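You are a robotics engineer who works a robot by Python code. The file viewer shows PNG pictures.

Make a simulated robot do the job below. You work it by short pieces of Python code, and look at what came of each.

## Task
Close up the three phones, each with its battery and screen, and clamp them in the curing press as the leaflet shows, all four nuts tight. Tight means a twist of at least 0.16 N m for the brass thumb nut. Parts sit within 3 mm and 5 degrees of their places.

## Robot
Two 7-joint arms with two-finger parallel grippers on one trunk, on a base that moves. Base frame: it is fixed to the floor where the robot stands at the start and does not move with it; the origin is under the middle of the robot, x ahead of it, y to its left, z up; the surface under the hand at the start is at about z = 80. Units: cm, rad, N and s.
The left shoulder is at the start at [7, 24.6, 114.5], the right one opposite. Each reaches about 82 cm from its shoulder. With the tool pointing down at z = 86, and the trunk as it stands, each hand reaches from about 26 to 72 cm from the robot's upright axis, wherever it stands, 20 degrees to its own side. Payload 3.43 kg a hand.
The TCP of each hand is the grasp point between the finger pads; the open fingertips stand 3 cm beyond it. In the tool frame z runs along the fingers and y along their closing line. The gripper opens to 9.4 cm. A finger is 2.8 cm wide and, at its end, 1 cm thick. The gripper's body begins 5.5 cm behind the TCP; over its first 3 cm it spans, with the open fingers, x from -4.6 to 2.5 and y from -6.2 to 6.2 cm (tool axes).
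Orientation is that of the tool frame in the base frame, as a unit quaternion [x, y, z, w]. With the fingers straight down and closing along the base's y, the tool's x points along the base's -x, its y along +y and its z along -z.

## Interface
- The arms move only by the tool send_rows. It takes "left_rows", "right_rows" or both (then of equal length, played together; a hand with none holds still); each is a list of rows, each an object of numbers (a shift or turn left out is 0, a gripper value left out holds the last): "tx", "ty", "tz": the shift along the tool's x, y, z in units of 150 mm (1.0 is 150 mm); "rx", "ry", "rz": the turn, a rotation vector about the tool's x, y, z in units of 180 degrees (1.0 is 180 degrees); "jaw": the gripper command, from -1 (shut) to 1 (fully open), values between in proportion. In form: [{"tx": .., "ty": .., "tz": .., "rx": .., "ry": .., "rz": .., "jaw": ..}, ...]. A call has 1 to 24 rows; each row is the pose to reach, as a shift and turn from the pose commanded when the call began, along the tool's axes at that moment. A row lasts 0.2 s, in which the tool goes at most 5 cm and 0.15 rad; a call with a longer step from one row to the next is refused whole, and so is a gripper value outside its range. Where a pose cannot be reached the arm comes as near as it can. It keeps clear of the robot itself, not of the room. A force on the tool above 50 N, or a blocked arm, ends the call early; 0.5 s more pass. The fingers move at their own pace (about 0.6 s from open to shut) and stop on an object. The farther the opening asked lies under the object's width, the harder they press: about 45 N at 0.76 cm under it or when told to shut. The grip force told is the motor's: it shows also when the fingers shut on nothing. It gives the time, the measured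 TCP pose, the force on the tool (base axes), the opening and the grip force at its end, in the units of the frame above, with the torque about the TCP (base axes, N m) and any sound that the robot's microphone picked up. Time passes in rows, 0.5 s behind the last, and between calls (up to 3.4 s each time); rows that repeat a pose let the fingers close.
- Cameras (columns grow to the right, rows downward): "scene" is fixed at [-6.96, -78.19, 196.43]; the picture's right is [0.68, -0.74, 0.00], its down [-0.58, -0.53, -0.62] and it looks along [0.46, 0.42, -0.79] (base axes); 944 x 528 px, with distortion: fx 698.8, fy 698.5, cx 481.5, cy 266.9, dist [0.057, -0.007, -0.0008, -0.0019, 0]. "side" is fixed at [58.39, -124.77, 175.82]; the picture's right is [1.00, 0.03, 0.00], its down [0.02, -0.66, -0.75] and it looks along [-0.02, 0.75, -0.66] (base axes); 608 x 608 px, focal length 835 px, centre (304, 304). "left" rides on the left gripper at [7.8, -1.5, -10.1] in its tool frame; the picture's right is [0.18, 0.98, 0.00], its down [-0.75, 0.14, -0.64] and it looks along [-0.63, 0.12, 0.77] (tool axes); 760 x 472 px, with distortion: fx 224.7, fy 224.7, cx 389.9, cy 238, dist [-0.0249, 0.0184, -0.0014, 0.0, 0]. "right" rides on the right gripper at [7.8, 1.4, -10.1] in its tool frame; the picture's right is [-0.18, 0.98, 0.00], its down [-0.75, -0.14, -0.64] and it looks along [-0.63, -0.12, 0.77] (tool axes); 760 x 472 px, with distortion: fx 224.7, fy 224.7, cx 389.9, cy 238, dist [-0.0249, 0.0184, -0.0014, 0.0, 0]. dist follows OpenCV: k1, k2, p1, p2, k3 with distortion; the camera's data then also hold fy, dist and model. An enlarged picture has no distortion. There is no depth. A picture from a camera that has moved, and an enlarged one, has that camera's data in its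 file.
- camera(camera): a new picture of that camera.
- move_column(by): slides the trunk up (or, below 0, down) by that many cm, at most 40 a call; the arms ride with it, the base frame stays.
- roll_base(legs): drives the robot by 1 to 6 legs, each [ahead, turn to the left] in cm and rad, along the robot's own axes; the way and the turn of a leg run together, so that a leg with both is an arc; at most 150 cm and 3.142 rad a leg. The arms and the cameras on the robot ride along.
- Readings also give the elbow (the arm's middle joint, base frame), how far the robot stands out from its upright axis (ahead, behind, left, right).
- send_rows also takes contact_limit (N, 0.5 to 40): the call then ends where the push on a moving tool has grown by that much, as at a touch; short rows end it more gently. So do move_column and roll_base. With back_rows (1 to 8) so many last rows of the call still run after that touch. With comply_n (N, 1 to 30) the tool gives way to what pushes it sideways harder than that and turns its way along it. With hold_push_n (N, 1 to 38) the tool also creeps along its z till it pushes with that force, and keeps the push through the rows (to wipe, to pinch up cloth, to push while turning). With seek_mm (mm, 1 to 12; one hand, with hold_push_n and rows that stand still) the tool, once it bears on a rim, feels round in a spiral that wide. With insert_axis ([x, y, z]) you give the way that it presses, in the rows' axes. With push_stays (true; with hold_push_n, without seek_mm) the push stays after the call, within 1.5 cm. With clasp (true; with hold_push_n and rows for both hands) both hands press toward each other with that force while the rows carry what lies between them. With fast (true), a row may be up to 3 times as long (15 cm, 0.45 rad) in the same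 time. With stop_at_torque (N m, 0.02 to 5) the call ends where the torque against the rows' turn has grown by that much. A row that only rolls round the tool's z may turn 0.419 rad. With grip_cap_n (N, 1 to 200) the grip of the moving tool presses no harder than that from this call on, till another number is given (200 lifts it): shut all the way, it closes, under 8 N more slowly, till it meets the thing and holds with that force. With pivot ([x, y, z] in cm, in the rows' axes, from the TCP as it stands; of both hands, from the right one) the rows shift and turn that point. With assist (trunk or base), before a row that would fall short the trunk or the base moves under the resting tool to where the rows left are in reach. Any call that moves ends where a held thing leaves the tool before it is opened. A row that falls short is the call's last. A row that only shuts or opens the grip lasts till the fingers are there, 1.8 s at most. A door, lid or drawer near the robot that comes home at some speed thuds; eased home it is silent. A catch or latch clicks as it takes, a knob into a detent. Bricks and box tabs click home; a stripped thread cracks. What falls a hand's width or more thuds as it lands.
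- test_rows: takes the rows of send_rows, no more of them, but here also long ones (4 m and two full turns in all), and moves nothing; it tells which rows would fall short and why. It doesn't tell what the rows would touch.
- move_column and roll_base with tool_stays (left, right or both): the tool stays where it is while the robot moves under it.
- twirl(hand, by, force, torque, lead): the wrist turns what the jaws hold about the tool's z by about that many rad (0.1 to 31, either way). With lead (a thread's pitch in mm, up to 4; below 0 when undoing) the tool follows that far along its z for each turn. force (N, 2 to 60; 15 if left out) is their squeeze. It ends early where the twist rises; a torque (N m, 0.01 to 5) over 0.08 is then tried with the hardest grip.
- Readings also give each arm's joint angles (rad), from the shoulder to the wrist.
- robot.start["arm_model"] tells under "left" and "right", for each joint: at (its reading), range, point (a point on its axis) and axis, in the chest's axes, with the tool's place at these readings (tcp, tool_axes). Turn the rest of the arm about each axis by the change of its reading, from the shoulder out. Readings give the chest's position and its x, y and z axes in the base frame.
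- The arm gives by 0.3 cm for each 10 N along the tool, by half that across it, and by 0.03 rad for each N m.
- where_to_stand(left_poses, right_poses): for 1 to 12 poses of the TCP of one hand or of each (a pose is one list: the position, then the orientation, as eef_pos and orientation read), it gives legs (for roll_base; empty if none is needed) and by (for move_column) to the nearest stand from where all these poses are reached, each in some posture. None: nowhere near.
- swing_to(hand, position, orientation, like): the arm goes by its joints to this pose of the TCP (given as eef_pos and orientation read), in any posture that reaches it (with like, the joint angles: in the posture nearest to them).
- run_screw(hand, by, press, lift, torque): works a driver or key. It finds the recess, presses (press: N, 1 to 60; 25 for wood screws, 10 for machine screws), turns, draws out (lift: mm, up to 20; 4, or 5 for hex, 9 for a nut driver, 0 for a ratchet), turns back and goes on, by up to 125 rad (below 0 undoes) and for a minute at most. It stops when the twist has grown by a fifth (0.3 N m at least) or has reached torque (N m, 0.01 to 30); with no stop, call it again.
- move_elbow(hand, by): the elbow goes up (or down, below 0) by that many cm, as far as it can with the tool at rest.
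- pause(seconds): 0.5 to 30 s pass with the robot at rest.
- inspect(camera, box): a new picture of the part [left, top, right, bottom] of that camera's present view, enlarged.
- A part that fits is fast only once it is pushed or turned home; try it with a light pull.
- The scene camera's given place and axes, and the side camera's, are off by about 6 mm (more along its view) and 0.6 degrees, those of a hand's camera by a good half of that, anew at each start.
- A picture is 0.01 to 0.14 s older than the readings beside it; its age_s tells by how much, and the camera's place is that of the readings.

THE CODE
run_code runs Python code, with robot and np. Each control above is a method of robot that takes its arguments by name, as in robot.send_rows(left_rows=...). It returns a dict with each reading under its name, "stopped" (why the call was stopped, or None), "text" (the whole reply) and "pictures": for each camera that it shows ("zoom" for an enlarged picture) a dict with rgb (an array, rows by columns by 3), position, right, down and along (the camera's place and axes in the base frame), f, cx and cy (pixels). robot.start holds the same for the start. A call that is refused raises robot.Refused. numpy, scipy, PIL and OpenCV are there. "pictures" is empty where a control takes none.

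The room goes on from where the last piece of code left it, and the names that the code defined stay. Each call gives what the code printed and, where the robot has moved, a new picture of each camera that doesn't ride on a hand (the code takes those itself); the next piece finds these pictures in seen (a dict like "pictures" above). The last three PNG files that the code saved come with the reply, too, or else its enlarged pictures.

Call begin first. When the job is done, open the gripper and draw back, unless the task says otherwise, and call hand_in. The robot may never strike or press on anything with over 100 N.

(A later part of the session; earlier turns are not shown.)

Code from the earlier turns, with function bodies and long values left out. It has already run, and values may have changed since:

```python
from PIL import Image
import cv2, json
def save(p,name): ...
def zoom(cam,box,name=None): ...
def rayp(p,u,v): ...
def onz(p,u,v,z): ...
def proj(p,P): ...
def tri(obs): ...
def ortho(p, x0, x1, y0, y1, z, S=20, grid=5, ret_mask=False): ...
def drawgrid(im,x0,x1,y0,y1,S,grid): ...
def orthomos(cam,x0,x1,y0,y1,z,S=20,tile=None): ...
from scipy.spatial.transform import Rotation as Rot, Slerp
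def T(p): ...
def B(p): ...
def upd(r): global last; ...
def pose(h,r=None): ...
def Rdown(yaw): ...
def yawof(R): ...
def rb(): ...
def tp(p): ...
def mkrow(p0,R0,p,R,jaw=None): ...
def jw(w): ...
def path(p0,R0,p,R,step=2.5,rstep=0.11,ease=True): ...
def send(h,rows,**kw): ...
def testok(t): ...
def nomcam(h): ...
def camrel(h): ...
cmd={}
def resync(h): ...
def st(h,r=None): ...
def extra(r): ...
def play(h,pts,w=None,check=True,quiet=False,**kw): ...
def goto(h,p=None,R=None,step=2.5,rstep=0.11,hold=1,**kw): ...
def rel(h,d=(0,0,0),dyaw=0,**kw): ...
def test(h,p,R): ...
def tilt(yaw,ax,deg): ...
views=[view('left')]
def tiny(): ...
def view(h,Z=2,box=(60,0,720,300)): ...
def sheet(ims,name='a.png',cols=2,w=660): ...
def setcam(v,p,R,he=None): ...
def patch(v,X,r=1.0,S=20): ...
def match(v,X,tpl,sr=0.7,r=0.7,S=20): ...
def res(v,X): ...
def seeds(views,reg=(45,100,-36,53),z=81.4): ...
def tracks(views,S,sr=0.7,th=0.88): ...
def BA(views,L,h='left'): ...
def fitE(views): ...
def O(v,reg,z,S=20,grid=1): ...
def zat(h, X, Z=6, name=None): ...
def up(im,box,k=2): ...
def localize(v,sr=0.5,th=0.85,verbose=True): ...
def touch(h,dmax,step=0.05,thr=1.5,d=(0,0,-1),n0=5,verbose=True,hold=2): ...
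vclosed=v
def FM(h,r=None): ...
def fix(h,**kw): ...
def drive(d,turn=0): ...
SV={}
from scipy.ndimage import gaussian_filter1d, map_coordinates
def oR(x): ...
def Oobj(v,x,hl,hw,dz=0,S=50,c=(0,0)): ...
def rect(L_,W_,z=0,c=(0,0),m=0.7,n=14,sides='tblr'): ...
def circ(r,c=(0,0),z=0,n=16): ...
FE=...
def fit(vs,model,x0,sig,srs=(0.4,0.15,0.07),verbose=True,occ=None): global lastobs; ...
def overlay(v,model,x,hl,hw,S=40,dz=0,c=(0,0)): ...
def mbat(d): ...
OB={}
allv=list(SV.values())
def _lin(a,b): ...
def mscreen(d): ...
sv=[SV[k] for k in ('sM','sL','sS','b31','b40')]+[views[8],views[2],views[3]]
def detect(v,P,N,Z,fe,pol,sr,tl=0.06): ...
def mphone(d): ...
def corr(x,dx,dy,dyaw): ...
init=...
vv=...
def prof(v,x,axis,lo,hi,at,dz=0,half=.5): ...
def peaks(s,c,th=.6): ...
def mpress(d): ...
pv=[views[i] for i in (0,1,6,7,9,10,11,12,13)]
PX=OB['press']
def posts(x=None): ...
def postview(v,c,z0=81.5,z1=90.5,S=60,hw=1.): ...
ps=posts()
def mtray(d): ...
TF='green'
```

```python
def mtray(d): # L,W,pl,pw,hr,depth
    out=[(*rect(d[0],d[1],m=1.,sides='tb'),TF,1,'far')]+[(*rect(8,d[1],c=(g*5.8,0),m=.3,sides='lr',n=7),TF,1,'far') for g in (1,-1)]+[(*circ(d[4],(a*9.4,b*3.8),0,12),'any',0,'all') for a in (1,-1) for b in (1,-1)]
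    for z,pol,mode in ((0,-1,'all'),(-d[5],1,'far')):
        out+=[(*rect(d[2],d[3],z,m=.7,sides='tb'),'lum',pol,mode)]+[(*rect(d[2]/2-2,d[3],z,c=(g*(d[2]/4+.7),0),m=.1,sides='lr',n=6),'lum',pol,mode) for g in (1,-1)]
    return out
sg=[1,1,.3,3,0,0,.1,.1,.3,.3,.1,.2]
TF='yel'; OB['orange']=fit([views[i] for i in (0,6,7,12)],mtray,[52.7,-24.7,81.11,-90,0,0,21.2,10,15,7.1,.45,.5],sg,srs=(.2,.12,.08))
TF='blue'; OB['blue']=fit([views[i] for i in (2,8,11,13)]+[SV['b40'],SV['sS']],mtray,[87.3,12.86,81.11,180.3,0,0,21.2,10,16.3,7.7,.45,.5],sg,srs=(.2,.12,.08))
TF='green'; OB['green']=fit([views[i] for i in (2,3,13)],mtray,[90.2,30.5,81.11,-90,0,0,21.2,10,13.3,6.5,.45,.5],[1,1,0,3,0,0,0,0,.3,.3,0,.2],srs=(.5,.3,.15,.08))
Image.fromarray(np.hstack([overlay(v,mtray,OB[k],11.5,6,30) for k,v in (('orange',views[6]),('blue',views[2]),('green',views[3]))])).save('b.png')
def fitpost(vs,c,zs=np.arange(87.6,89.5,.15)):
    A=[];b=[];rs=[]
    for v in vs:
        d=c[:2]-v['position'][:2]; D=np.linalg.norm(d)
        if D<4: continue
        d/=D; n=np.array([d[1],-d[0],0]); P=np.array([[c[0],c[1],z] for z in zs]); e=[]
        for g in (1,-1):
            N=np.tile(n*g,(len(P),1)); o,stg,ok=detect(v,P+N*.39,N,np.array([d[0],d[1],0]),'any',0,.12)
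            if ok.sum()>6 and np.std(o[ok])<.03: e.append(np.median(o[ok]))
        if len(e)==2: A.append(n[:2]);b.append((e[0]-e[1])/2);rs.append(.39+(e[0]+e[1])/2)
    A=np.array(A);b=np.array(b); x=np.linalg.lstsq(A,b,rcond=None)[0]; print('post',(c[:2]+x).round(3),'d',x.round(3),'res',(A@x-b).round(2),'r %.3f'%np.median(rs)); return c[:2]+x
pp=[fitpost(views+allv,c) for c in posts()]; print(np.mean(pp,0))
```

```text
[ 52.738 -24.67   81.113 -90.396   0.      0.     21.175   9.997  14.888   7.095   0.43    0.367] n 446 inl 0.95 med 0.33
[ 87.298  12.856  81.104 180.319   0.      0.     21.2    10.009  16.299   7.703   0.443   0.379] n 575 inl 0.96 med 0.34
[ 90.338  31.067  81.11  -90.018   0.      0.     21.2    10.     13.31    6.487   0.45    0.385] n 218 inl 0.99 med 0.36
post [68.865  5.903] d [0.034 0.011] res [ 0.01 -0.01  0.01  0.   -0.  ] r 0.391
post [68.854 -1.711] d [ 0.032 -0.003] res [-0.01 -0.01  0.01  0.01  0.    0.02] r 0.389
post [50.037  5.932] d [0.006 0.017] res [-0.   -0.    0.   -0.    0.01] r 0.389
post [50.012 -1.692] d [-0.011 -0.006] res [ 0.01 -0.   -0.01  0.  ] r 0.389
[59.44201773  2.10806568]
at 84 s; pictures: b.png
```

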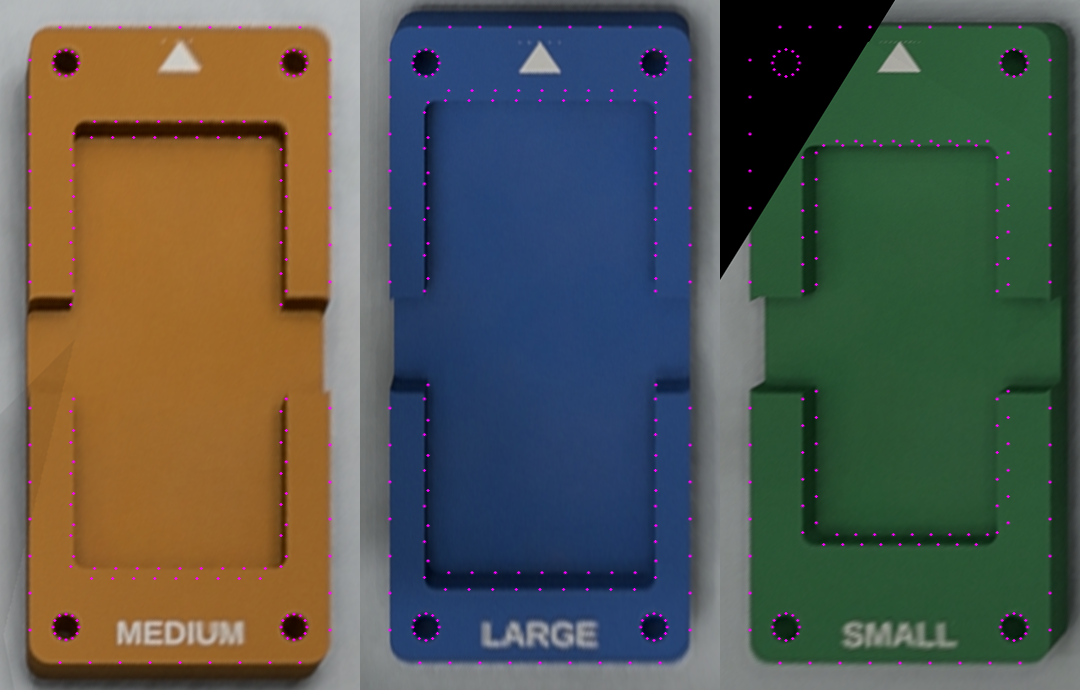

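```python
PX=OB['press']=np.array([59.44,2.108,81.45,-0.07,0,0,*OB['press'][6:]])
def peaks(s,c,th=.6):
    g=gaussian_filter1d(c,1,axis=0,order=1); m=np.linalg.norm(g,axis=1)/1.73
    return ' '.join('%.2f:%.0f'%(s[i],g[i].mean()) for i in range(2,len(s)-2) if m[i]>m[i-1] and m[i]>=m[i+1] and m[i]>th)
goto('left',[70,16,97],180)
drive(6)
goto('left',[78,17.3,96],180); fix('left',sr=0.7)
goto('left',[90.25,17.3,92],180.3)
v=view('left',2); localize(v); vb=v
TF='blue'; xb=fit([v],mtray,OB['blue'],[1,1,.3,3,0,0]+[0]*6,srs=(.3,.12,.08))
save(v,'a.png'); rb()
```

```text
l t85 cmd [70. 16. 97.] err [-0.02  0.02 -0.06] yaw -179.94 tilt [ 0.24 -0.09] F [ 0.  -0.2 -0.3] M [ 0.03 -0.01 -0.01] w 9.4 g 0.1 elb [ 45.  37. 122.] q [2.11 0.99 0.97 1.88 1.32 1.62 0.3 ] 
None
robot [ 26.83 -10.17] hd 0.0 chest z 114.46 [59.0, 27.2, 55.2, 59.9]
l t88 cmd [78.  17.3 96. ] err [ 0.14 -0.02 -0.2 ] yaw -179.94 tilt [ 0.01 -0.11] F [-0.4  0.1  0.7] M [-0.02 -0.   -0.03] w 9.4 g 0.1 elb [ 51.  37. 122.] q [2.07 0.95 0.96 1.78 1.34 1.59 0.24] 
loc n 35 med px 0.13 dp [ 0.227 -0.05  -0.112] drot [-0.03  0.06  0.11]
l t90 cmd [90.25 17.3  92.  ] err [-0.23  0.12 -0.11] yaw 179.95 tilt [-0.23 -0.03] F [ 0.2 -0.1 -0.8] M [ 0.01  0.   -0.02] w 9.4 g 0.0 elb [ 60.  28. 119.] q [ 1.8   0.58  1.02  1.11  1.49  1.55 -0.03] 
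loc n 8 med px 0.13 dp [-0.032  0.001 -0.018] drot [-0.03  0.06 -0.2 ]
[ 87.365  12.857  81.166 180.292   0.      0.     21.2    10.009  16.299   7.703   0.443   0.379] n 140 inl 0.99 med 0.45
robot [ 26.83 -10.17] hd 0.0 chest z 114.42 [73.4, 27.2, 46.1, 60.0]
at 90 s; pictures: scene, side, z.png, a.png
```

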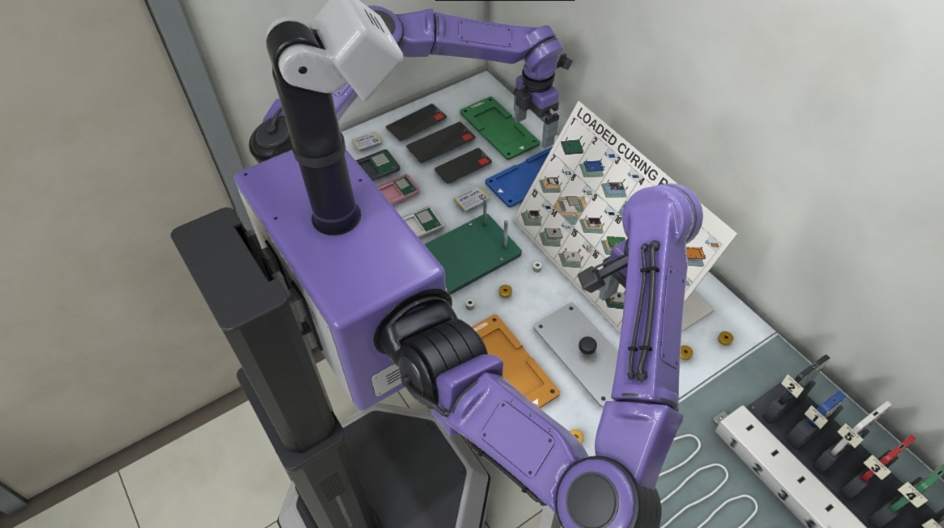

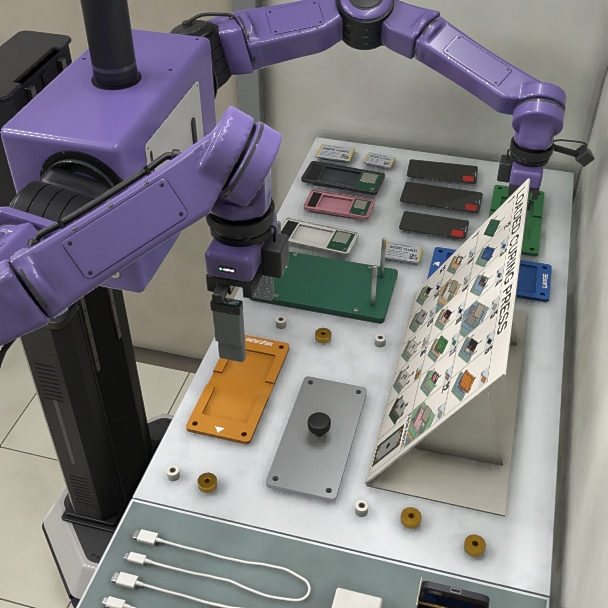

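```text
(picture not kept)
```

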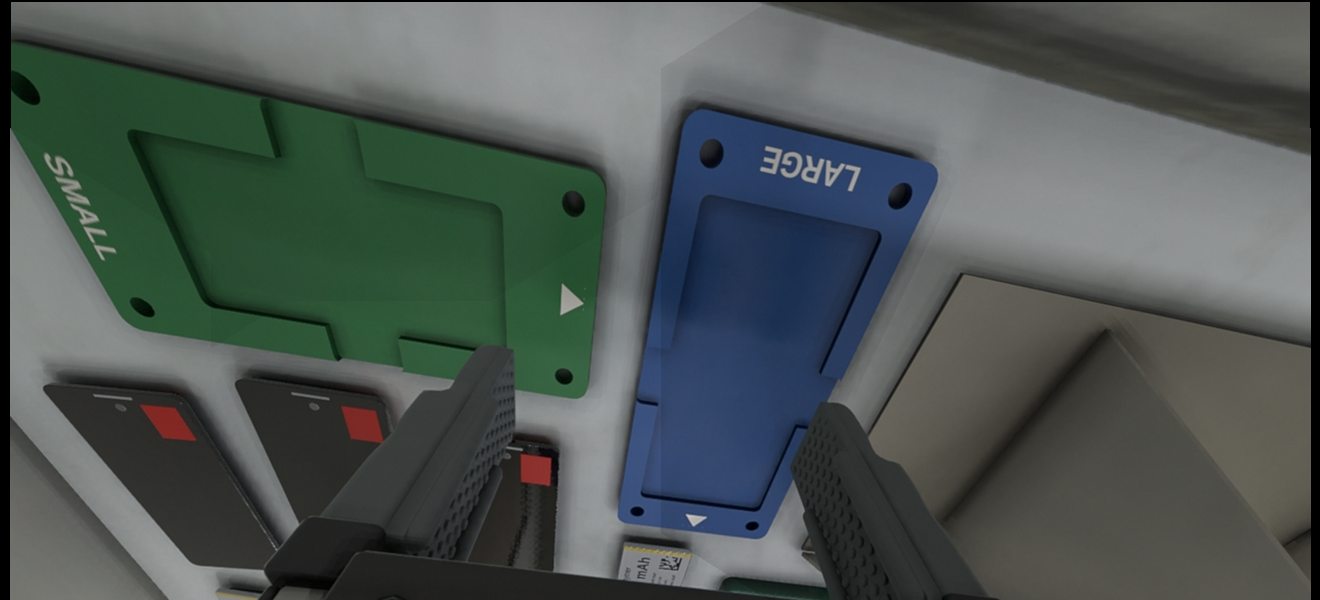

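```python
TF='green'; OB['green']=fit([vb,views[2],views[3],views[13]],mtray,OB['green'],[1,1,0,3,0,0]+[0]*6,srs=(.2,.12,.08))
def inhand(v,x):
    # object pose in a yaw-aligned hand frame (world axes when hand is vertical)
    return v['tR'].T@(np.array(x[:3])-v['tp']), v['tR'].T@oR(x)
def nom(v): setcam(v,*v['cmd']); return v
goto('left',[90.25,17.29,85],180.3,w=2.2)
v=view('left',3,(262,0,640,290)); TF='blue'; x=fit([nom(v)],mtray,OB['blue'],[1,1,.3,3,0,0]+[0]*6,srs=(.3,.12,.08))
g=np.array(x[:3])+oR(x)@[-2.95,-4.425,0]; print(g)
goto('left',[g[0],g[1],x[2]+3-.2],x[3])
hit,lg=touch('left',.5,0.04,2.5)
v=view('left',3,(262,0,640,290)); x=fit([nom(v)],mtray,x,[1,1,.3,3,0,0]+[0]*6,srs=(.3,.12,.08))
zat('left',cmd['left'][0]-[0,0,2.5],6,'a.png')
```

```text
[ 90.339  31.079  81.11  -89.977   0.      0.     21.2    10.     13.31    6.487   0.45    0.385] n 343 inl 0.86 med 0.50
l t91 cmd [90.25 17.29 85.  ] err [-0.03 -0.06 -0.04] yaw -179.94 tilt [-0.23 -0.03] F [ 0.1 -0.5 -0.5] M [ 0.04 -0.   -0.05] w 2.16 g 0.0 elb [ 60.  27. 115.] q [1.66 0.55 1.04 1.04 1.5  1.42 0.  ] 
[ 87.389  12.875  81.223 180.465   0.      0.     21.2    10.009  16.299   7.703   0.443   0.379] n 81 inl 0.93 med 0.57
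[90.30249084 17.3235142  81.22287628]
l t92 cmd [90.3  17.32 84.02] err [-0.13 -0.1  -0.08] yaw -179.47 tilt [-0.21 -0.14] F [-0.3 -0.2 -0.5] M [-0.01  0.04 -0.01] w 2.16 g 0.0 elb [ 61.  27. 115.] q [1.64 0.55 1.04 1.03 1.5  1.4  0.02] 
F0 [-0.51  0.06  0.06] [-0.034 -0.029  0.   ]
[[83.7   0.6   0.42  0.15  0.    0.04  0.03]
 [83.66  0.43 -0.45  0.21  0.04  0.02  0.03]
 [83.62  0.01  0.23  1.62  0.02  0.01 -0.01]
 [83.58  0.67  0.64  1.87  0.02  0.04  0.01]
 [83.54  0.45 -0.12  2.46  0.01  0.01  0.03]
 [83.52  0.34  0.95  2.39  0.02  0.03  0.02]]
[ 87.327  12.863  81.078 180.135   0.      0.     21.2    10.009  16.299   7.703   0.443   0.379] n 75 inl 0.93 med 0.39
at 102 s; pictures: scene, side, z.png, a.png
```

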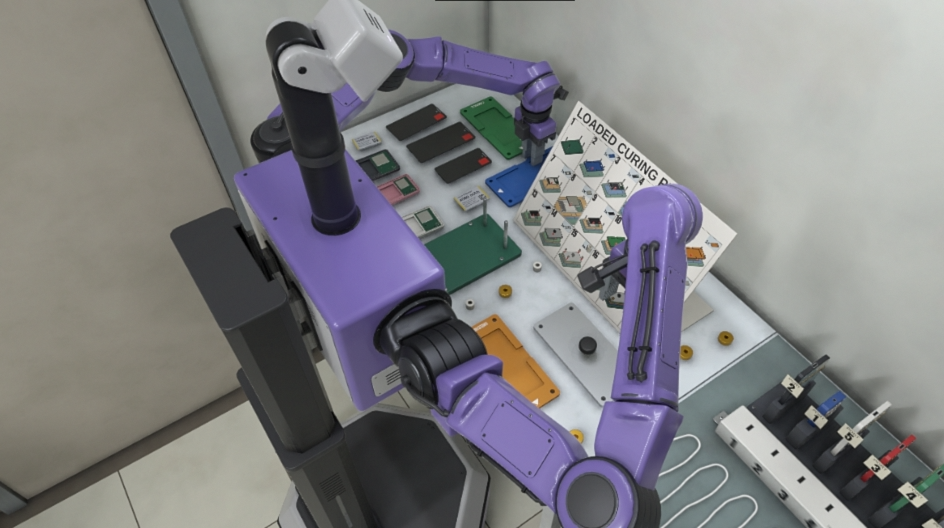

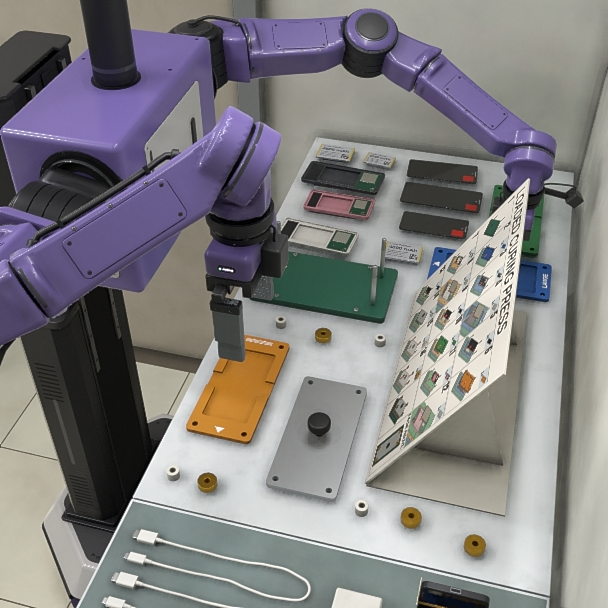

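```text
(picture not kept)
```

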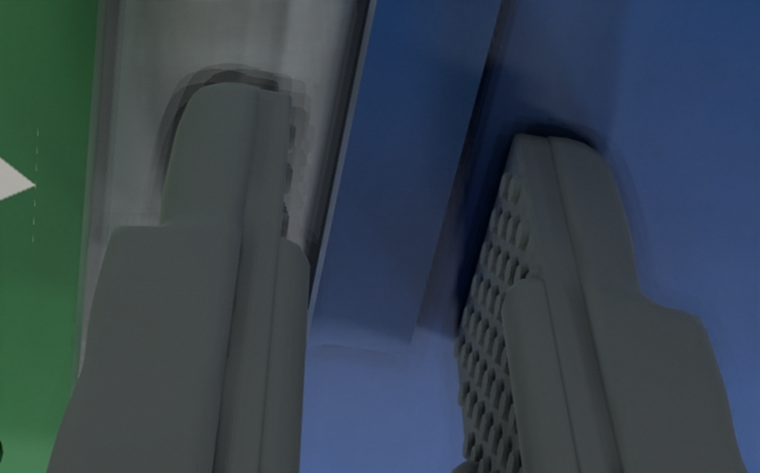

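```python
def grip(h,w,n=5,**kw):
    return play(h,[cmd[h]]*n,w=w,check=False,**kw)
def still(h,n=8):
    play(h,[cmd[h]]*n,check=False,quiet=True); return FM(h)
goto('left',[90.29,17.3,83.68],180.3)
F0,M0=still('left'); print(F0,M0)
grip('left',0); print(FM('left'))
rel('left',(0,0,.8),step=.15)
print(still('left'))
v=view('left',3,(262,0,760,290)); x=fit([nom(v)],mtray,np.r_[x[:2],82.0,x[3:]],[1,1,.5,3,3,3]+[0]*6,srs=(.5,.3,.12,.08))
sheet([v['rgb'],overlay(v,mtray,x,11.5,6,30).transpose(1,0,2)],w=760)
```

```text
l t103 cmd [90.29 17.3  83.68] err [-0.05  0.01  0.04] yaw -179.47 tilt [-0.1  -0.13] F [-0.4  0.7  1.5] M [ 0.01 -0.03 -0.02] w 2.16 g 0.0 elb [ 61.  27. 114.] q [1.63 0.54 1.04 1.02 1.5  1.4  0.01] 
[0.09876138 0.44536074 0.58      ] [-0.0097237  -0.00233445 -0.01      ]
l t106 cmd [90.29 17.3  83.68] err [-0.03 -0.    0.05] yaw -179.83 tilt [-0.11 -0.01] F [-0.3 -0.1  0. ] M [0.02 0.01 0.05] w 1.05 g 44.9 elb [ 61.  27. 114.] q [1.63 0.54 1.04 1.02 1.5  1.4  0.  ] 
(array([ 0.07937142, -0.33060577,  0.54      ]), array([0.01711294, 0.01439261, 0.05      ]))
l t108 cmd [90.29 17.3  84.48] err [-0.    0.03 -0.12] yaw -179.94 tilt [-0.01  0.11] F [-0.4 -0.9 -1.2] M [ 0.06 -0.06 -0.01] w 1.05 g 45.1 elb [ 60.  27. 115.] q [1.65 0.55 1.04 1.03 1.5  1.41 0.01] 
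(array([ 0.17620339, -0.09139129, -1.51      ]), array([ 0.08207262, -0.04200102,  0.01      ]))
[ 87.323  12.866  82.07  180.354  -0.399   0.14   21.2    10.009  16.299   7.703   0.443   0.379] n 74 inl 0.96 med 0.36
at 109 s; pictures: scene, side, z.png, a.png
```

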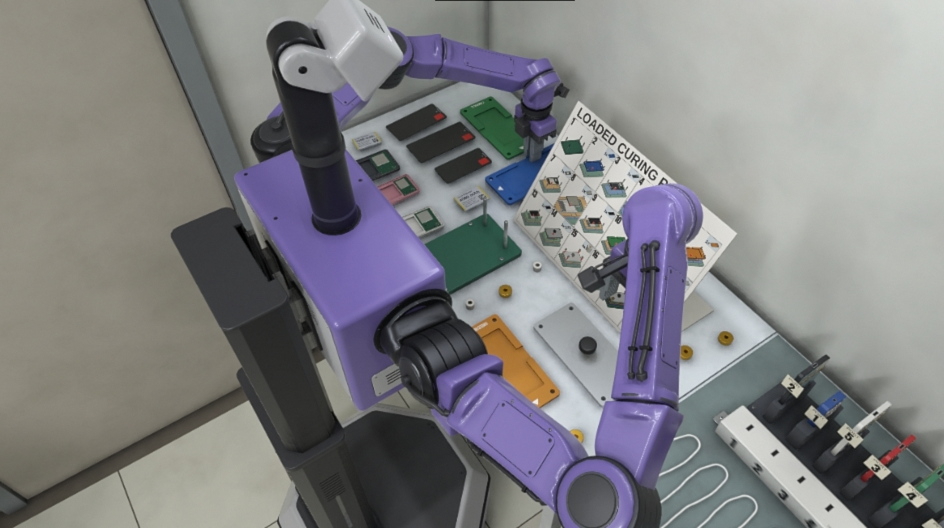

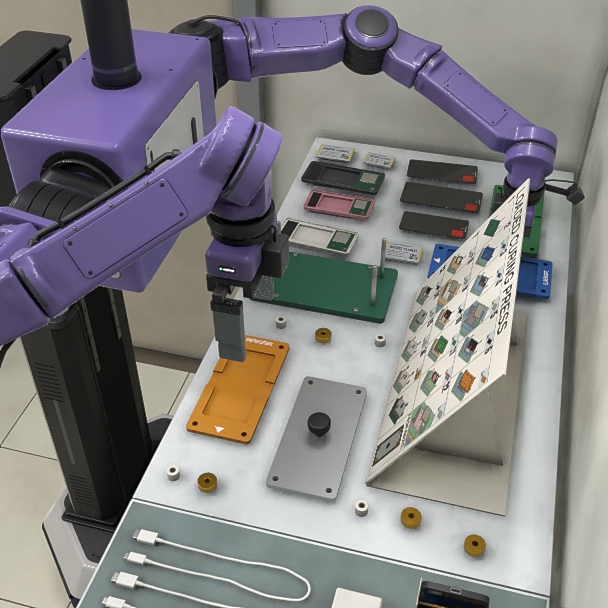

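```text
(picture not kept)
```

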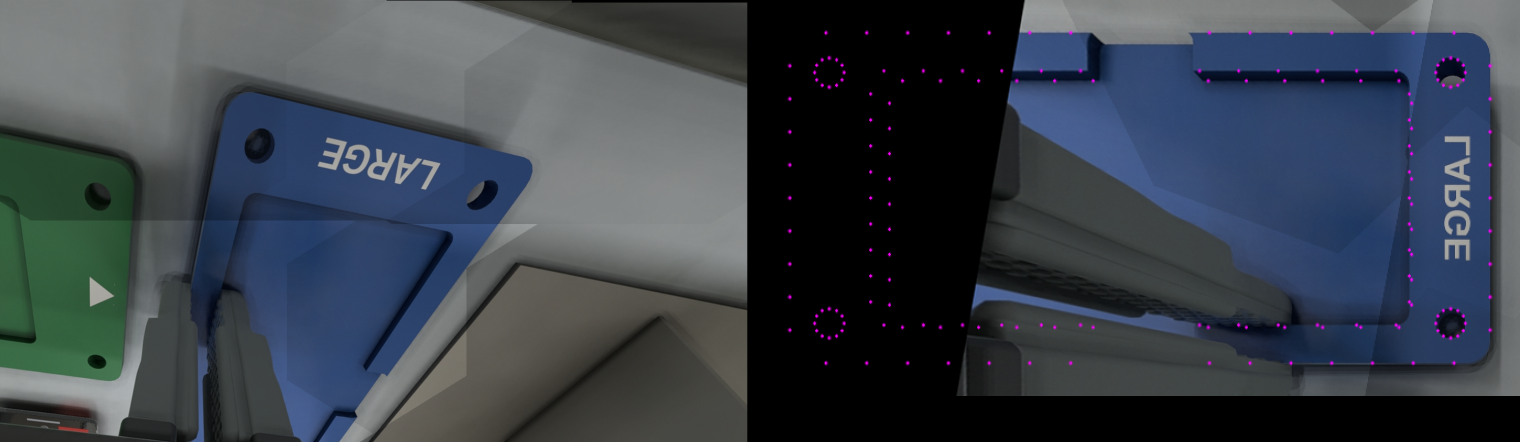

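```python
def toX(p,R,dims=()):
    e=Rot.from_matrix(R).as_euler('ZXY',degrees=True); return np.r_[p,e,dims]
def ih_measure(h,model,IH,dims,box=(262,0,760,290),Z=3,sig=(.3,.3,.3,2,2,2),srs=(.25,.12,.07),v=None,occ=None):
    v=v or nom(view(h,Z,box)); p,R=v['tp'],v['tR']
    x=fit([v],model,toX(p+R@IH[0],R@IH[1],dims),list(sig)+[0]*len(dims),srs=srs,occ=occ)
    I=inhand(v,x); print('  inhand',I[0].round(3)); return I,v,x
IH=inhand(v,x); print(IH[0]); dims=OB['blue'][6:]
upd(robot.pause(seconds=15))
IH,v,x=ih_measure('left',mtray,IH,dims)
rel('left',(0,0,2.5),step=.8)
rel('left',(-3,2.5,11),step=1.5)
goto('left',[64,16,98],180.3,step=2)
IH,v,x=ih_measure('left',mtray,IH,dims)
print(test('left',[63,12,98],90))
```

```text
[-2.98979962  4.41850462  2.40989756]
[  87.317   12.869   82.061 -179.724   -0.545    0.149   21.2     10.009   16.299    7.703    0.443    0.379] n 74 inl 0.96 med 0.31
  inhand [-2.996  4.415  2.419]
l t126 cmd [90.29 17.3  86.98] err [-0.03 -0.05 -0.05] yaw -179.94 tilt [-0.01  0.11] F [-0.2 -0.6 -1.8] M [ 0.08 -0.06 -0.01] w 1.05 g 44.7 elb [ 60.  27. 116.] q [ 1.7   0.56  1.03  1.07  1.49  1.45 -0.  ] 
l t129 cmd [87.29 19.8  97.98] err [ 0.    0.08 -0.14] yaw -179.83 tilt [-0.13  0.1 ] F [-0.   0.5 -1.2] M [ 0.12 -0.01  0.03] w 1.05 g 44.7 elb [ 56.  32. 122.] q [ 1.98  0.72  0.99  1.29  1.45  1.65 -0.05] 
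l t132 cmd [64. 16. 98.] err [ 0.04  0.02 -0.1 ] yaw -179.83 tilt [-0.01  0.11] F [ 0.4 -0.3 -1.7] M [ 0.07 -0.08 -0.01] w 1.05 g 45.1 elb [ 42.  42. 120.] q [2.33 1.31 0.87 2.34 1.17 1.78 0.41] 
[  61.019   11.557   95.544 -179.695   -0.412    0.202   21.2     10.009   16.299    7.703    0.443    0.379] n 74 inl 0.89 med 0.28
  inhand [-3.004  4.427  2.456]
every row is in reach
at 132 s; pictures: scene, side, z.png
```

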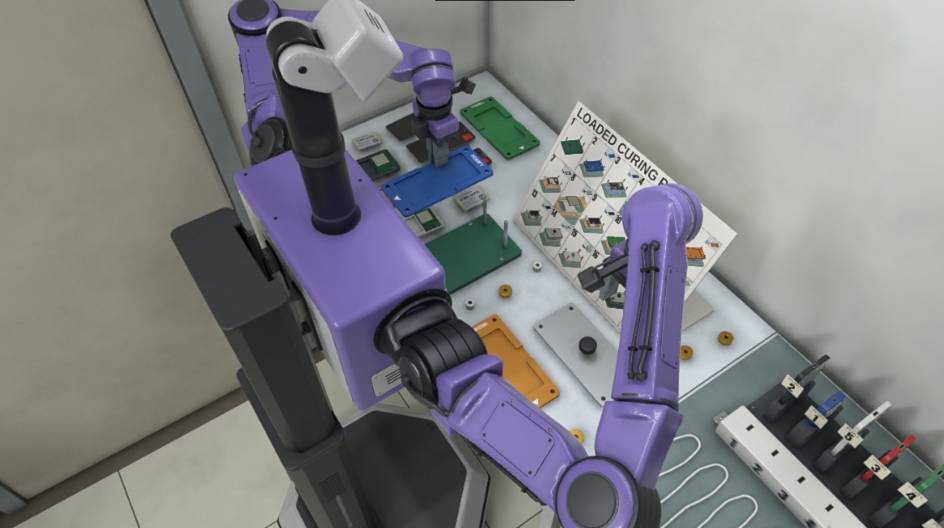

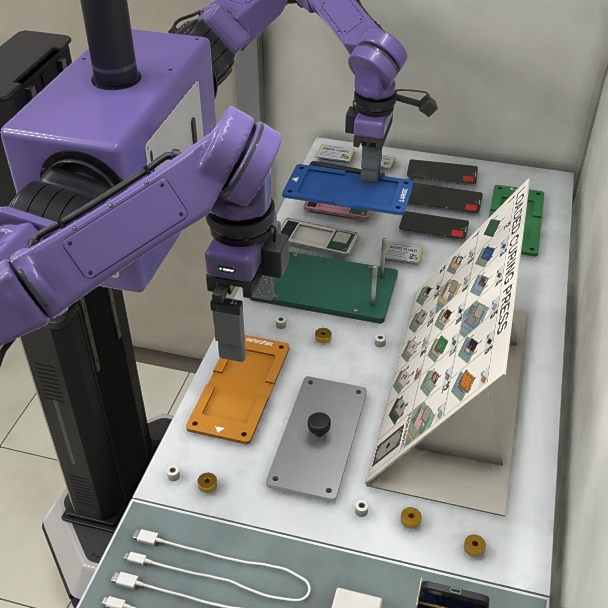

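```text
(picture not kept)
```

```python
def drive(d,turn=0,**kw):
    r=upd(robot.roll_base(legs=[[d,turn]],**kw)); extra(r); print(r['stopped']); rb()
    for h in ('left','right'): resync(h)
def toolfor(IH,c,Robj):
    if np.isscalar(Robj): Robj=Rot.from_euler('z',Robj,degrees=True).as_matrix()
    R=Robj@IH[1].T; return np.array(c,float)-R@IH[0],R
drive(-11,tool_stays='left'); st('left')
for c,yw in (([61,10,96],135),([61,8,96],90),([61,5,96],45),([59.44,2.11,95],-0.07)):
    goto('left',*toolfor(IH,c,yw),rstep=.1,quiet=True)
st('left')
v=view('left',2); localize(v,sr=.7); save(v,'a.png')
```

```text
None
robot [16.45 -9.86] hd -0.0 chest z 114.63 [58.2, 27.2, 55.5, 59.9]
l t135 cmd [64.07 15.98 97.9 ] err [0. 0. 0.] yaw -179.94 tilt [-0.01  0.11] F [ 0.3  0.3 -2.1] M [ 0.05 -0.05 -0.02] w 1.05 g 44.9 elb [ 39.  37. 123.] q [2.17 1.   0.94 1.92 1.34 1.64 0.3 ] 
l t145 cmd [56.42 -2.33 97.41] err [ 0.02 -0.08  0.1 ] yaw -0.17 tilt [0.31 0.27] F [-0.1  0.5 -1.1] M [-0.06  0.04  0.03] w 1.05 g 45.5 elb [ 46.  28. 127.] q [ 2.12  0.58  1.09  2.08  1.48  1.46 -2.23] 
loc n 27 med px 0.14 dp [-0.095 -0.056  0.103] drot [-0.19 -0.16  0.04]
at 145 s; pictures: scene, side, z.png, a.png
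```

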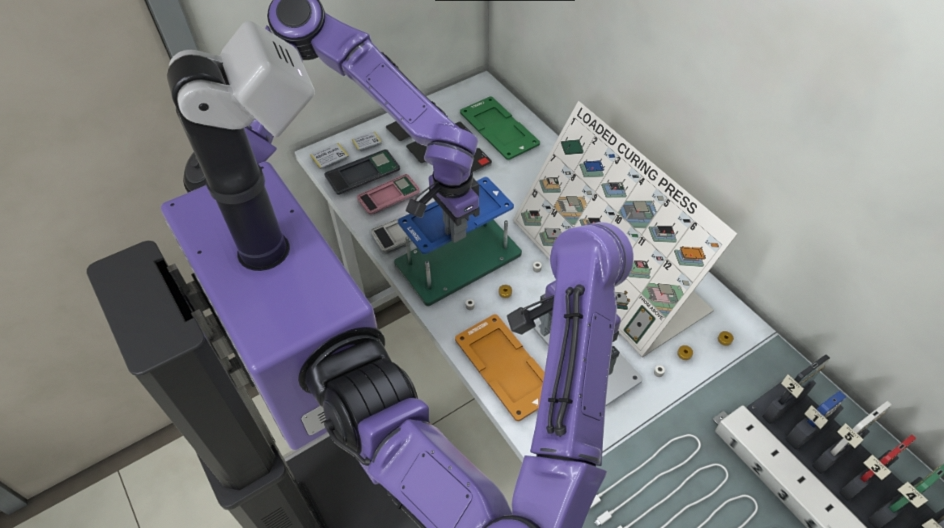

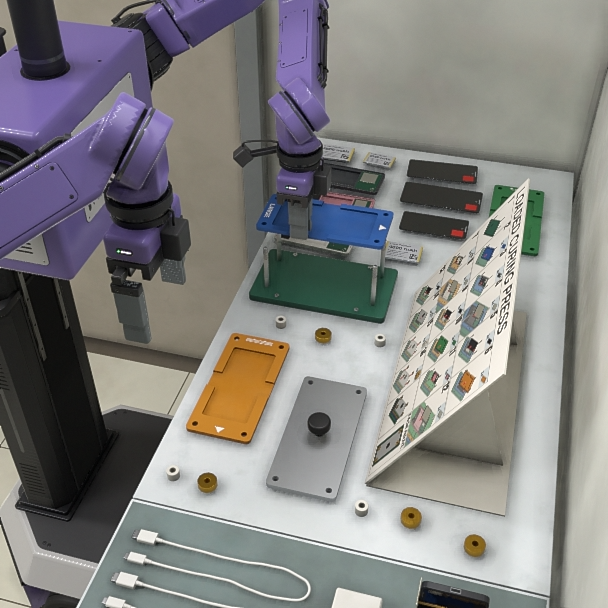

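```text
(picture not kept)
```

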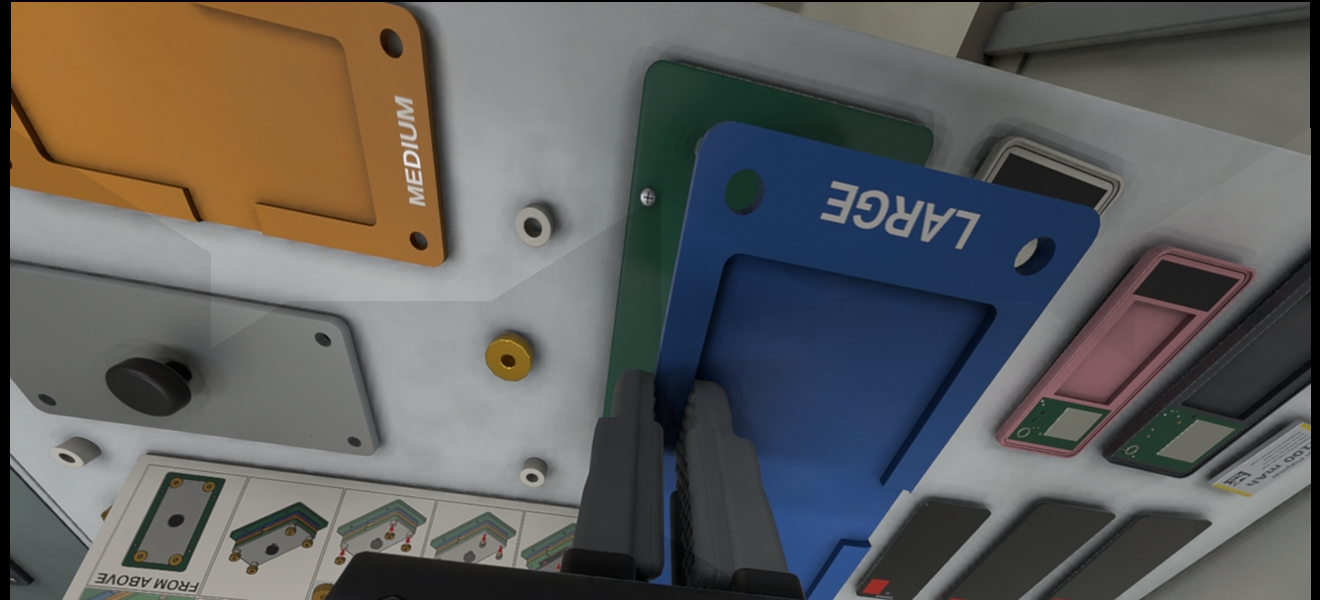

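```python
def adopt(v):
    cmd[v['hand']]=(v['tp'].copy(),v['tR'].copy())
def objpose(v,IH): return toX(v['tp']+v['tR']@IH[0],v['tR']@IH[1])
adopt(v)
IH,_,x=ih_measure('left',mtray,IH,dims)
goto('left',*toolfor(IH,[59.44,2.108,91.6],-0.07),step=1)
for i in range(2):
    v=view('left',2); localize(v); print('tray',objpose(v,IH).round(3)); adopt(v)
    goto('left',*toolfor(IH,[59.44,2.108,91.6],-0.07),hold=3)
a=zat('left',[50.04,-1.7,91],6); b=zat('left',[50.04,5.9,91],6); c=zoom('side',[250,215,400,325])
sheet([a['rgb'],b['rgb'],c['rgb']],cols=3,w=500)
```

```text
[59.345  2.041 95.123 -0.032 -0.597 -0.217 21.2   10.009 16.299  7.703  0.443  0.379] n 75 inl 0.88 med 0.33
  inhand [-3.     4.42   2.429]
l t146 cmd [56.43 -2.34 93.96] err [0.13 0.09 0.01] yaw -0.05 tilt [0.02 0.81] F [ 0.7 -0.  -1.9] M [-0.05  0.02 -0.03] w 1.05 g 45.1 elb [ 47.  27. 125.] q [ 2.06  0.55  1.05  2.06  1.44  1.4  -2.18] 
loc n 15 med px 0.14 dp [0.08  0.007 0.037] drot [-0.03  0.11  0.05]
tray [59.512  2.116 91.629 -0.02  -0.028  0.107]
l t147 cmd [56.43 -2.34 93.96] err [-0.03 -0.1  -0.08] yaw -0.05 tilt [0.02 0.81] F [ 0.7 -0.2 -1.9] M [-0.08  0.05  0.02] w 1.05 g 45.4 elb [ 47.  27. 125.] q [ 2.06  0.55  1.05  2.07  1.43  1.4  -2.18] 
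loc n 13 med px 0.13 dp [-0.073 -0.025 -0.04 ] drot [-0.04 -0.    0.01]
tray [59.366  2.081 91.557 -0.061 -0.043 -0.005]
l t148 cmd [56.43 -2.34 93.96] err [0.   0.1  0.01] yaw -0.05 tilt [0.02 0.81] F [ 0.4  0.4 -0.3] M [-0.06  0.06  0.  ] w 1.05 g 45.3 elb [ 47.  27. 125.] q [ 2.06  0.55  1.05  2.07  1.43  1.4  -2.18]
at 148 s; pictures: scene, side, z.png, a.png
```

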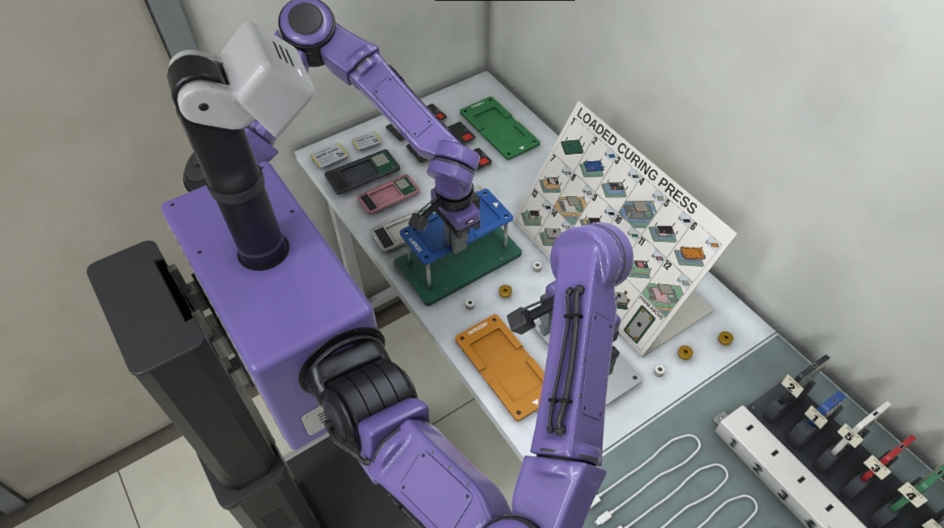

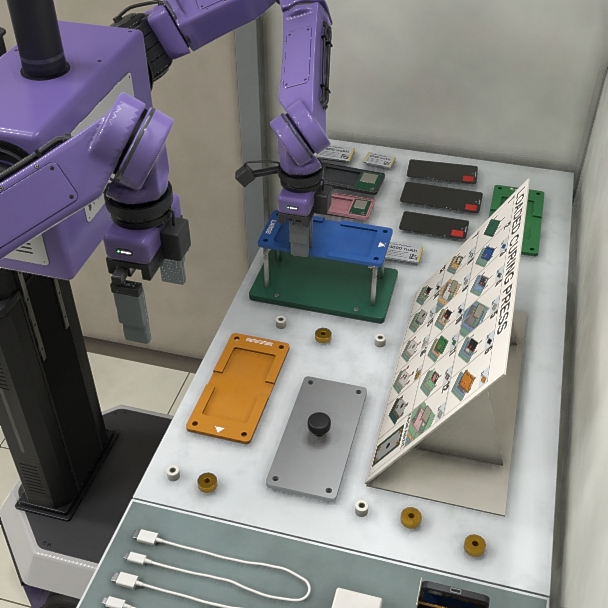

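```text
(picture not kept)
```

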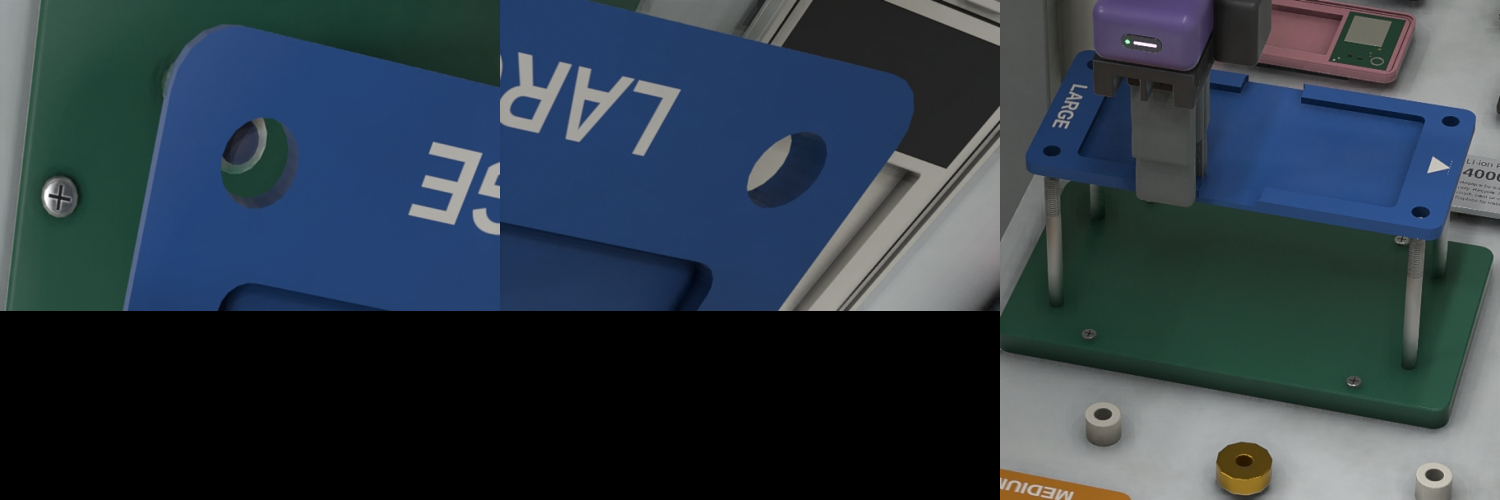

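```python
for i in range(3):
    v=view('left',2); localize(v,verbose=False); print('tray',objpose(v,IH).round(3)); still('left',6)
for d in ([.05,0,0],[-.05,0,0],[0,.05,0],[0,-.05,0]):
    rel('left',d,hold=4,quiet=True); v=view('left',2); localize(v,verbose=False); print(d,'tray',objpose(v,IH).round(3))
```

```text
tray [59.434  2.147 91.596 -0.04  -0.031 -0.015]
tray [59.437  2.144 91.598 -0.054 -0.027  0.001]
tray [59.438  2.144 91.598 -0.054 -0.027  0.004]
[0.05, 0, 0] tray [59.539  2.076 91.626 -0.043 -0.043  0.04 ]
[-0.05, 0, 0] tray [59.461  2.116 91.573 -0.077 -0.029 -0.031]
[0, 0.05, 0] tray [59.547  2.195 91.606 -0.061 -0.047  0.025]
[0, -0.05, 0] tray [59.476  2.156 91.591 -0.046 -0.04   0.103]
at 157 s; pictures: scene, side, z.png
```

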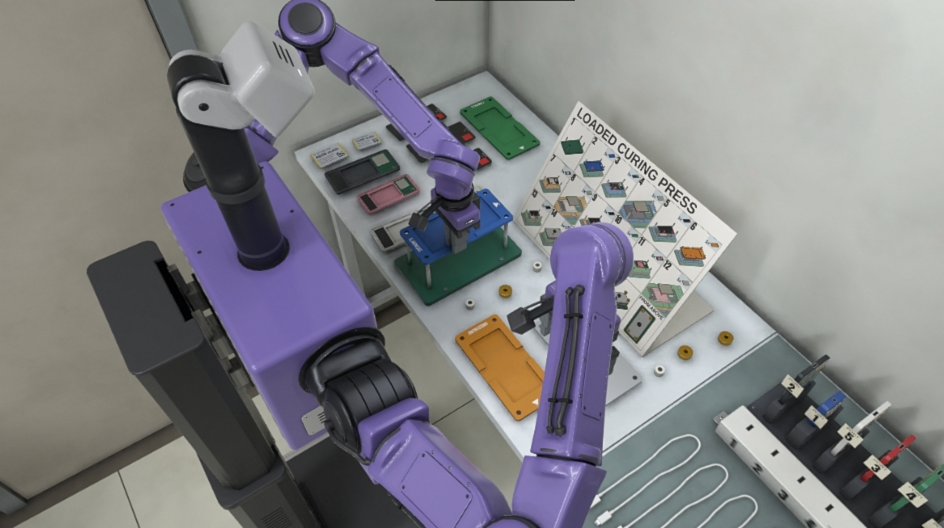

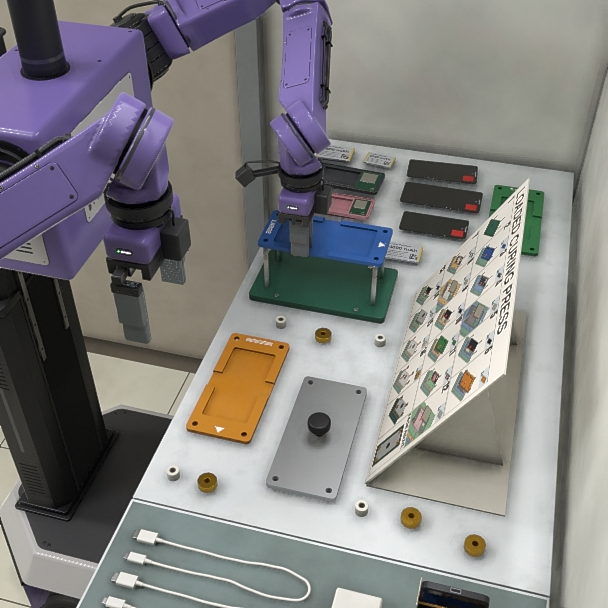

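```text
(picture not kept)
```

```python
def servo(h,IH,c,yaw,tol=.035,tolyaw=.12,n=6,loc=None,Robj=None):
    for i in range(n+1):
        v=view(h,2) if loc is None else loc()
        if loc is None: localize(v,verbose=False)
        x=objpose(v,IH); e=x[:3]-c; ey=(x[3]-yaw+180)%360-180; print('  err',e.round(3),'yaw %.2f'%ey,'tilt',x[4:6].round(2))
        adopt(v)
        if (abs(e[:2]).max()<tol and abs(ey)<tolyaw and abs(e[2])<.08) or i==n: return v
        p,R=toolfor(IH,c,yaw if Robj is None else Robj); p0,R0=cmd[h]
        k=1 if np.linalg.norm(p-p0)>.15 else .6
        goto(h,p0+(p-p0)*k,R,step=.5,hold=3,quiet=True,check=False)
servo('left',IH,np.array([59.44,2.108,91.3]),-.07,tol=.05)
hit,lg=touch('left',2.0,0.15,2.5); print(hit); print(lg[:,:4].round(2))
```

```text
err [0.037 0.049 0.291] yaw 0.02 tilt [-0.04  0.11]
  err [ 0.011 -0.04   0.033] yaw -0.01 tilt [-0.07  0.08]
F0 [-0.    0.13 -1.42] [-0.024  0.056  0.   ]
[[92.35 -0.02 -0.38 -0.69 -0.04 -0.02 -0.02]
 [92.2  -0.04 -0.28  0.59 -0.06 -0.01  0.03]
 [92.05 -0.28  0.05  0.05 -0.05  0.03 -0.03]
 [91.9   0.01 -0.24  0.11 -0.05 -0.03 -0.05]
 [91.75  0.6   0.01 -0.22 -0.03  0.   -0.03]
 [91.7   0.31  0.62  0.03 -0.03 -0.01  0.03]]
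False
[[93.55  0.38 -0.02 -0.34]
 [93.4  -0.13 -0.09 -0.3 ]
 [93.25  0.38 -0.17 -0.2 ]
 [93.1   0.08  0.03 -0.06]
 [92.95  0.02 -0.25  0.03]
 [92.8  -0.25  0.03 -0.23]
 [92.65  0.13  0.01  0.19]
 [92.5   0.22 -0.54 -0.16]
 [92.35 -0.02 -0.38 -0.69]
 [92.2  -0.04 -0.28  0.59]
 [92.05 -0.28  0.05  0.05]
 [91.9   0.01 -0.24  0.11]
 [91.75  0.6   0.01 -0.22]
 [91.7   0.31  0.62  0.03]]
at 168 s; pictures: scene, side, z.png
```

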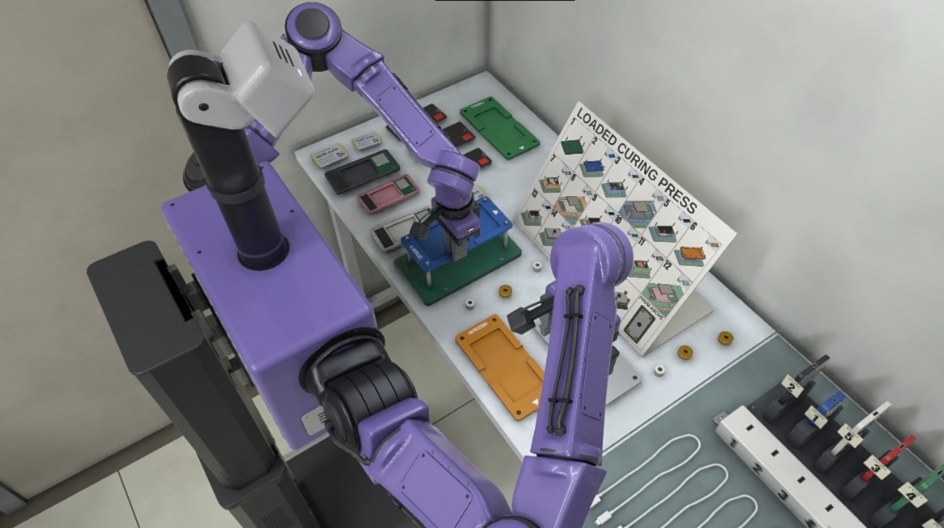

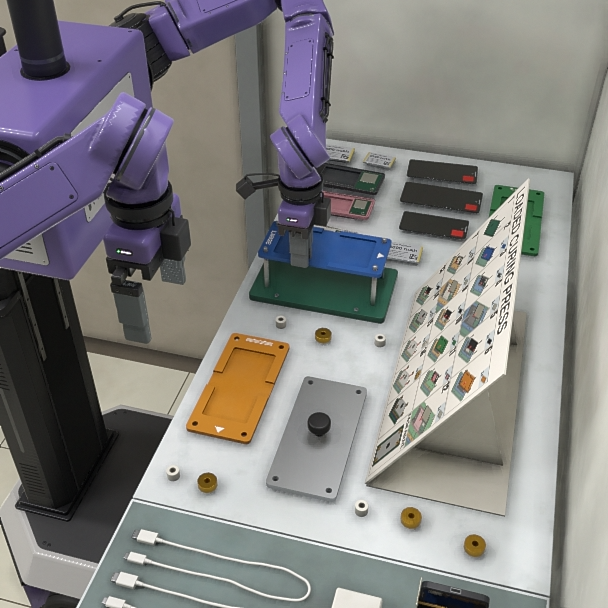

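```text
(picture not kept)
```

```python
hit,lg=touch('left',6.3,0.35,2.5,verbose=False); print(hit,abs(lg[:,1:4]).max(0).round(2),lg[-1].round(2))
assert not hit
hit,lg=touch('left',.8,0.06,2.6); print(hit)
v=view('left',2); localize(v); print(objpose(v,IH).round(3))
assert hit
grip('left',2.0); rel('left',(0,0,1),step=.4); rel('left',(0,0,10),step=2)
goto('left',[59.44,2.1,97],90,w=9.4,rstep=.13); goto('left',[59.44,2.1,96],180,rstep=.13)
v=view('left',2); localize(v); adopt(v)
TF='blue'; OB['blue']=fit([v],mtray,np.r_[59.44,2.1,82.6,0,0,0,dims],[1,1,.3,3,1,1]+[0]*6,srs=(.3,.12,.08))
save(v,'a.png')
```

```text
False [1.45 2.97 0.91] [85.4  -0.94 -0.11 -0.33 -0.01  0.12 -0.05]
F0 [-0.33  0.22 -1.28] [-0.096  0.059  0.01 ]
[[85.22  0.04 -0.77 -0.5  -0.   -0.03  0.06]
 [85.16  0.04 -1.61  0.22  0.01  0.02  0.01]
 [85.1  -0.31 -2.66 -0.23  0.01 -0.01 -0.01]
 [85.04 -1.24 -2.67  1.08  0.    0.    0.  ]
 [84.98 -1.85 -2.47  1.25 -0.02 -0.01 -0.03]
 [84.92 -1.28 -2.59  2.66 -0.02  0.04 -0.02]]
True
loc n 4 med px 0.18 dp [ 0.018  0.077 -0.006] drot [-0.02 -0.05  0.01]
[59.47   2.145 82.548 -0.066 -0.088  0.033]
l t192 cmd [56.44 -2.38 84.92] err [-0.01  0.13 -0.08] yaw -0.06 tilt [0.22 1.06] F [-0.6  0.6  0.7] M [ 0.01 -0.05  0.  ] w 1.96 g 0.1 elb [ 49.  25. 121.] q [ 1.88  0.48  0.95  2.01  1.29  1.23 -2.05] 
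l t193 cmd [56.44 -2.38 85.92] err [0.19 0.1  0.07] yaw -0.05 tilt [0.11 1.05] F [ 0.6 -0.3  0.5] M [-0.02 -0.   -0.01] w 1.96 g 0.1 elb [ 49.  26. 122.] q [ 1.9   0.49  0.96  2.02  1.31  1.25 -2.06] 
l t195 cmd [56.44 -2.38 95.92] err [-0.12  0.17 -0.08] yaw -0.06 tilt [0.22 1.06] F [0.4 0.1 0.3] M [ 0.   -0.01  0.  ] w 1.96 g 0.0 elb [ 46.  28. 127.] q [ 2.1   0.56  1.06  2.07  1.47  1.43 -2.21] 
l t198 cmd [59.44  2.1  97.  ] err [0.06 0.14 0.17] yaw 89.85 tilt [-0.11  0.23] F [ 0.4  0.6 -0.3] M [ 0.02  0.01 -0.01] w 9.38 g 0.1 elb [ 44.  31. 125.] q [ 2.11  0.69  1.05  2.03  1.44  1.5  -0.83] 
l t202 cmd [59.44  2.1  96.  ] err [0.02 0.1  0.05] yaw 179.83 tilt [-0.15  0.33] F [-0.5  0.2  0.7] M [ 0.01 -0.01  0.02] w 9.38 g 0.1 elb [ 45.  31. 124.] q [2.04 0.71 1.09 2.03 1.38 1.53 0.74] 
loc n 32 med px 0.15 dp [0.079 0.083 0.031] drot [ 0.38  0.15 -0.33]
[59.522  2.181 82.565 -0.088 -0.013  0.137 21.2   10.009 16.299  7.703  0.443  0.379] n 166 inl 0.78 med 0.49
at 202 s; pictures: scene, side, z.png, a.png
```

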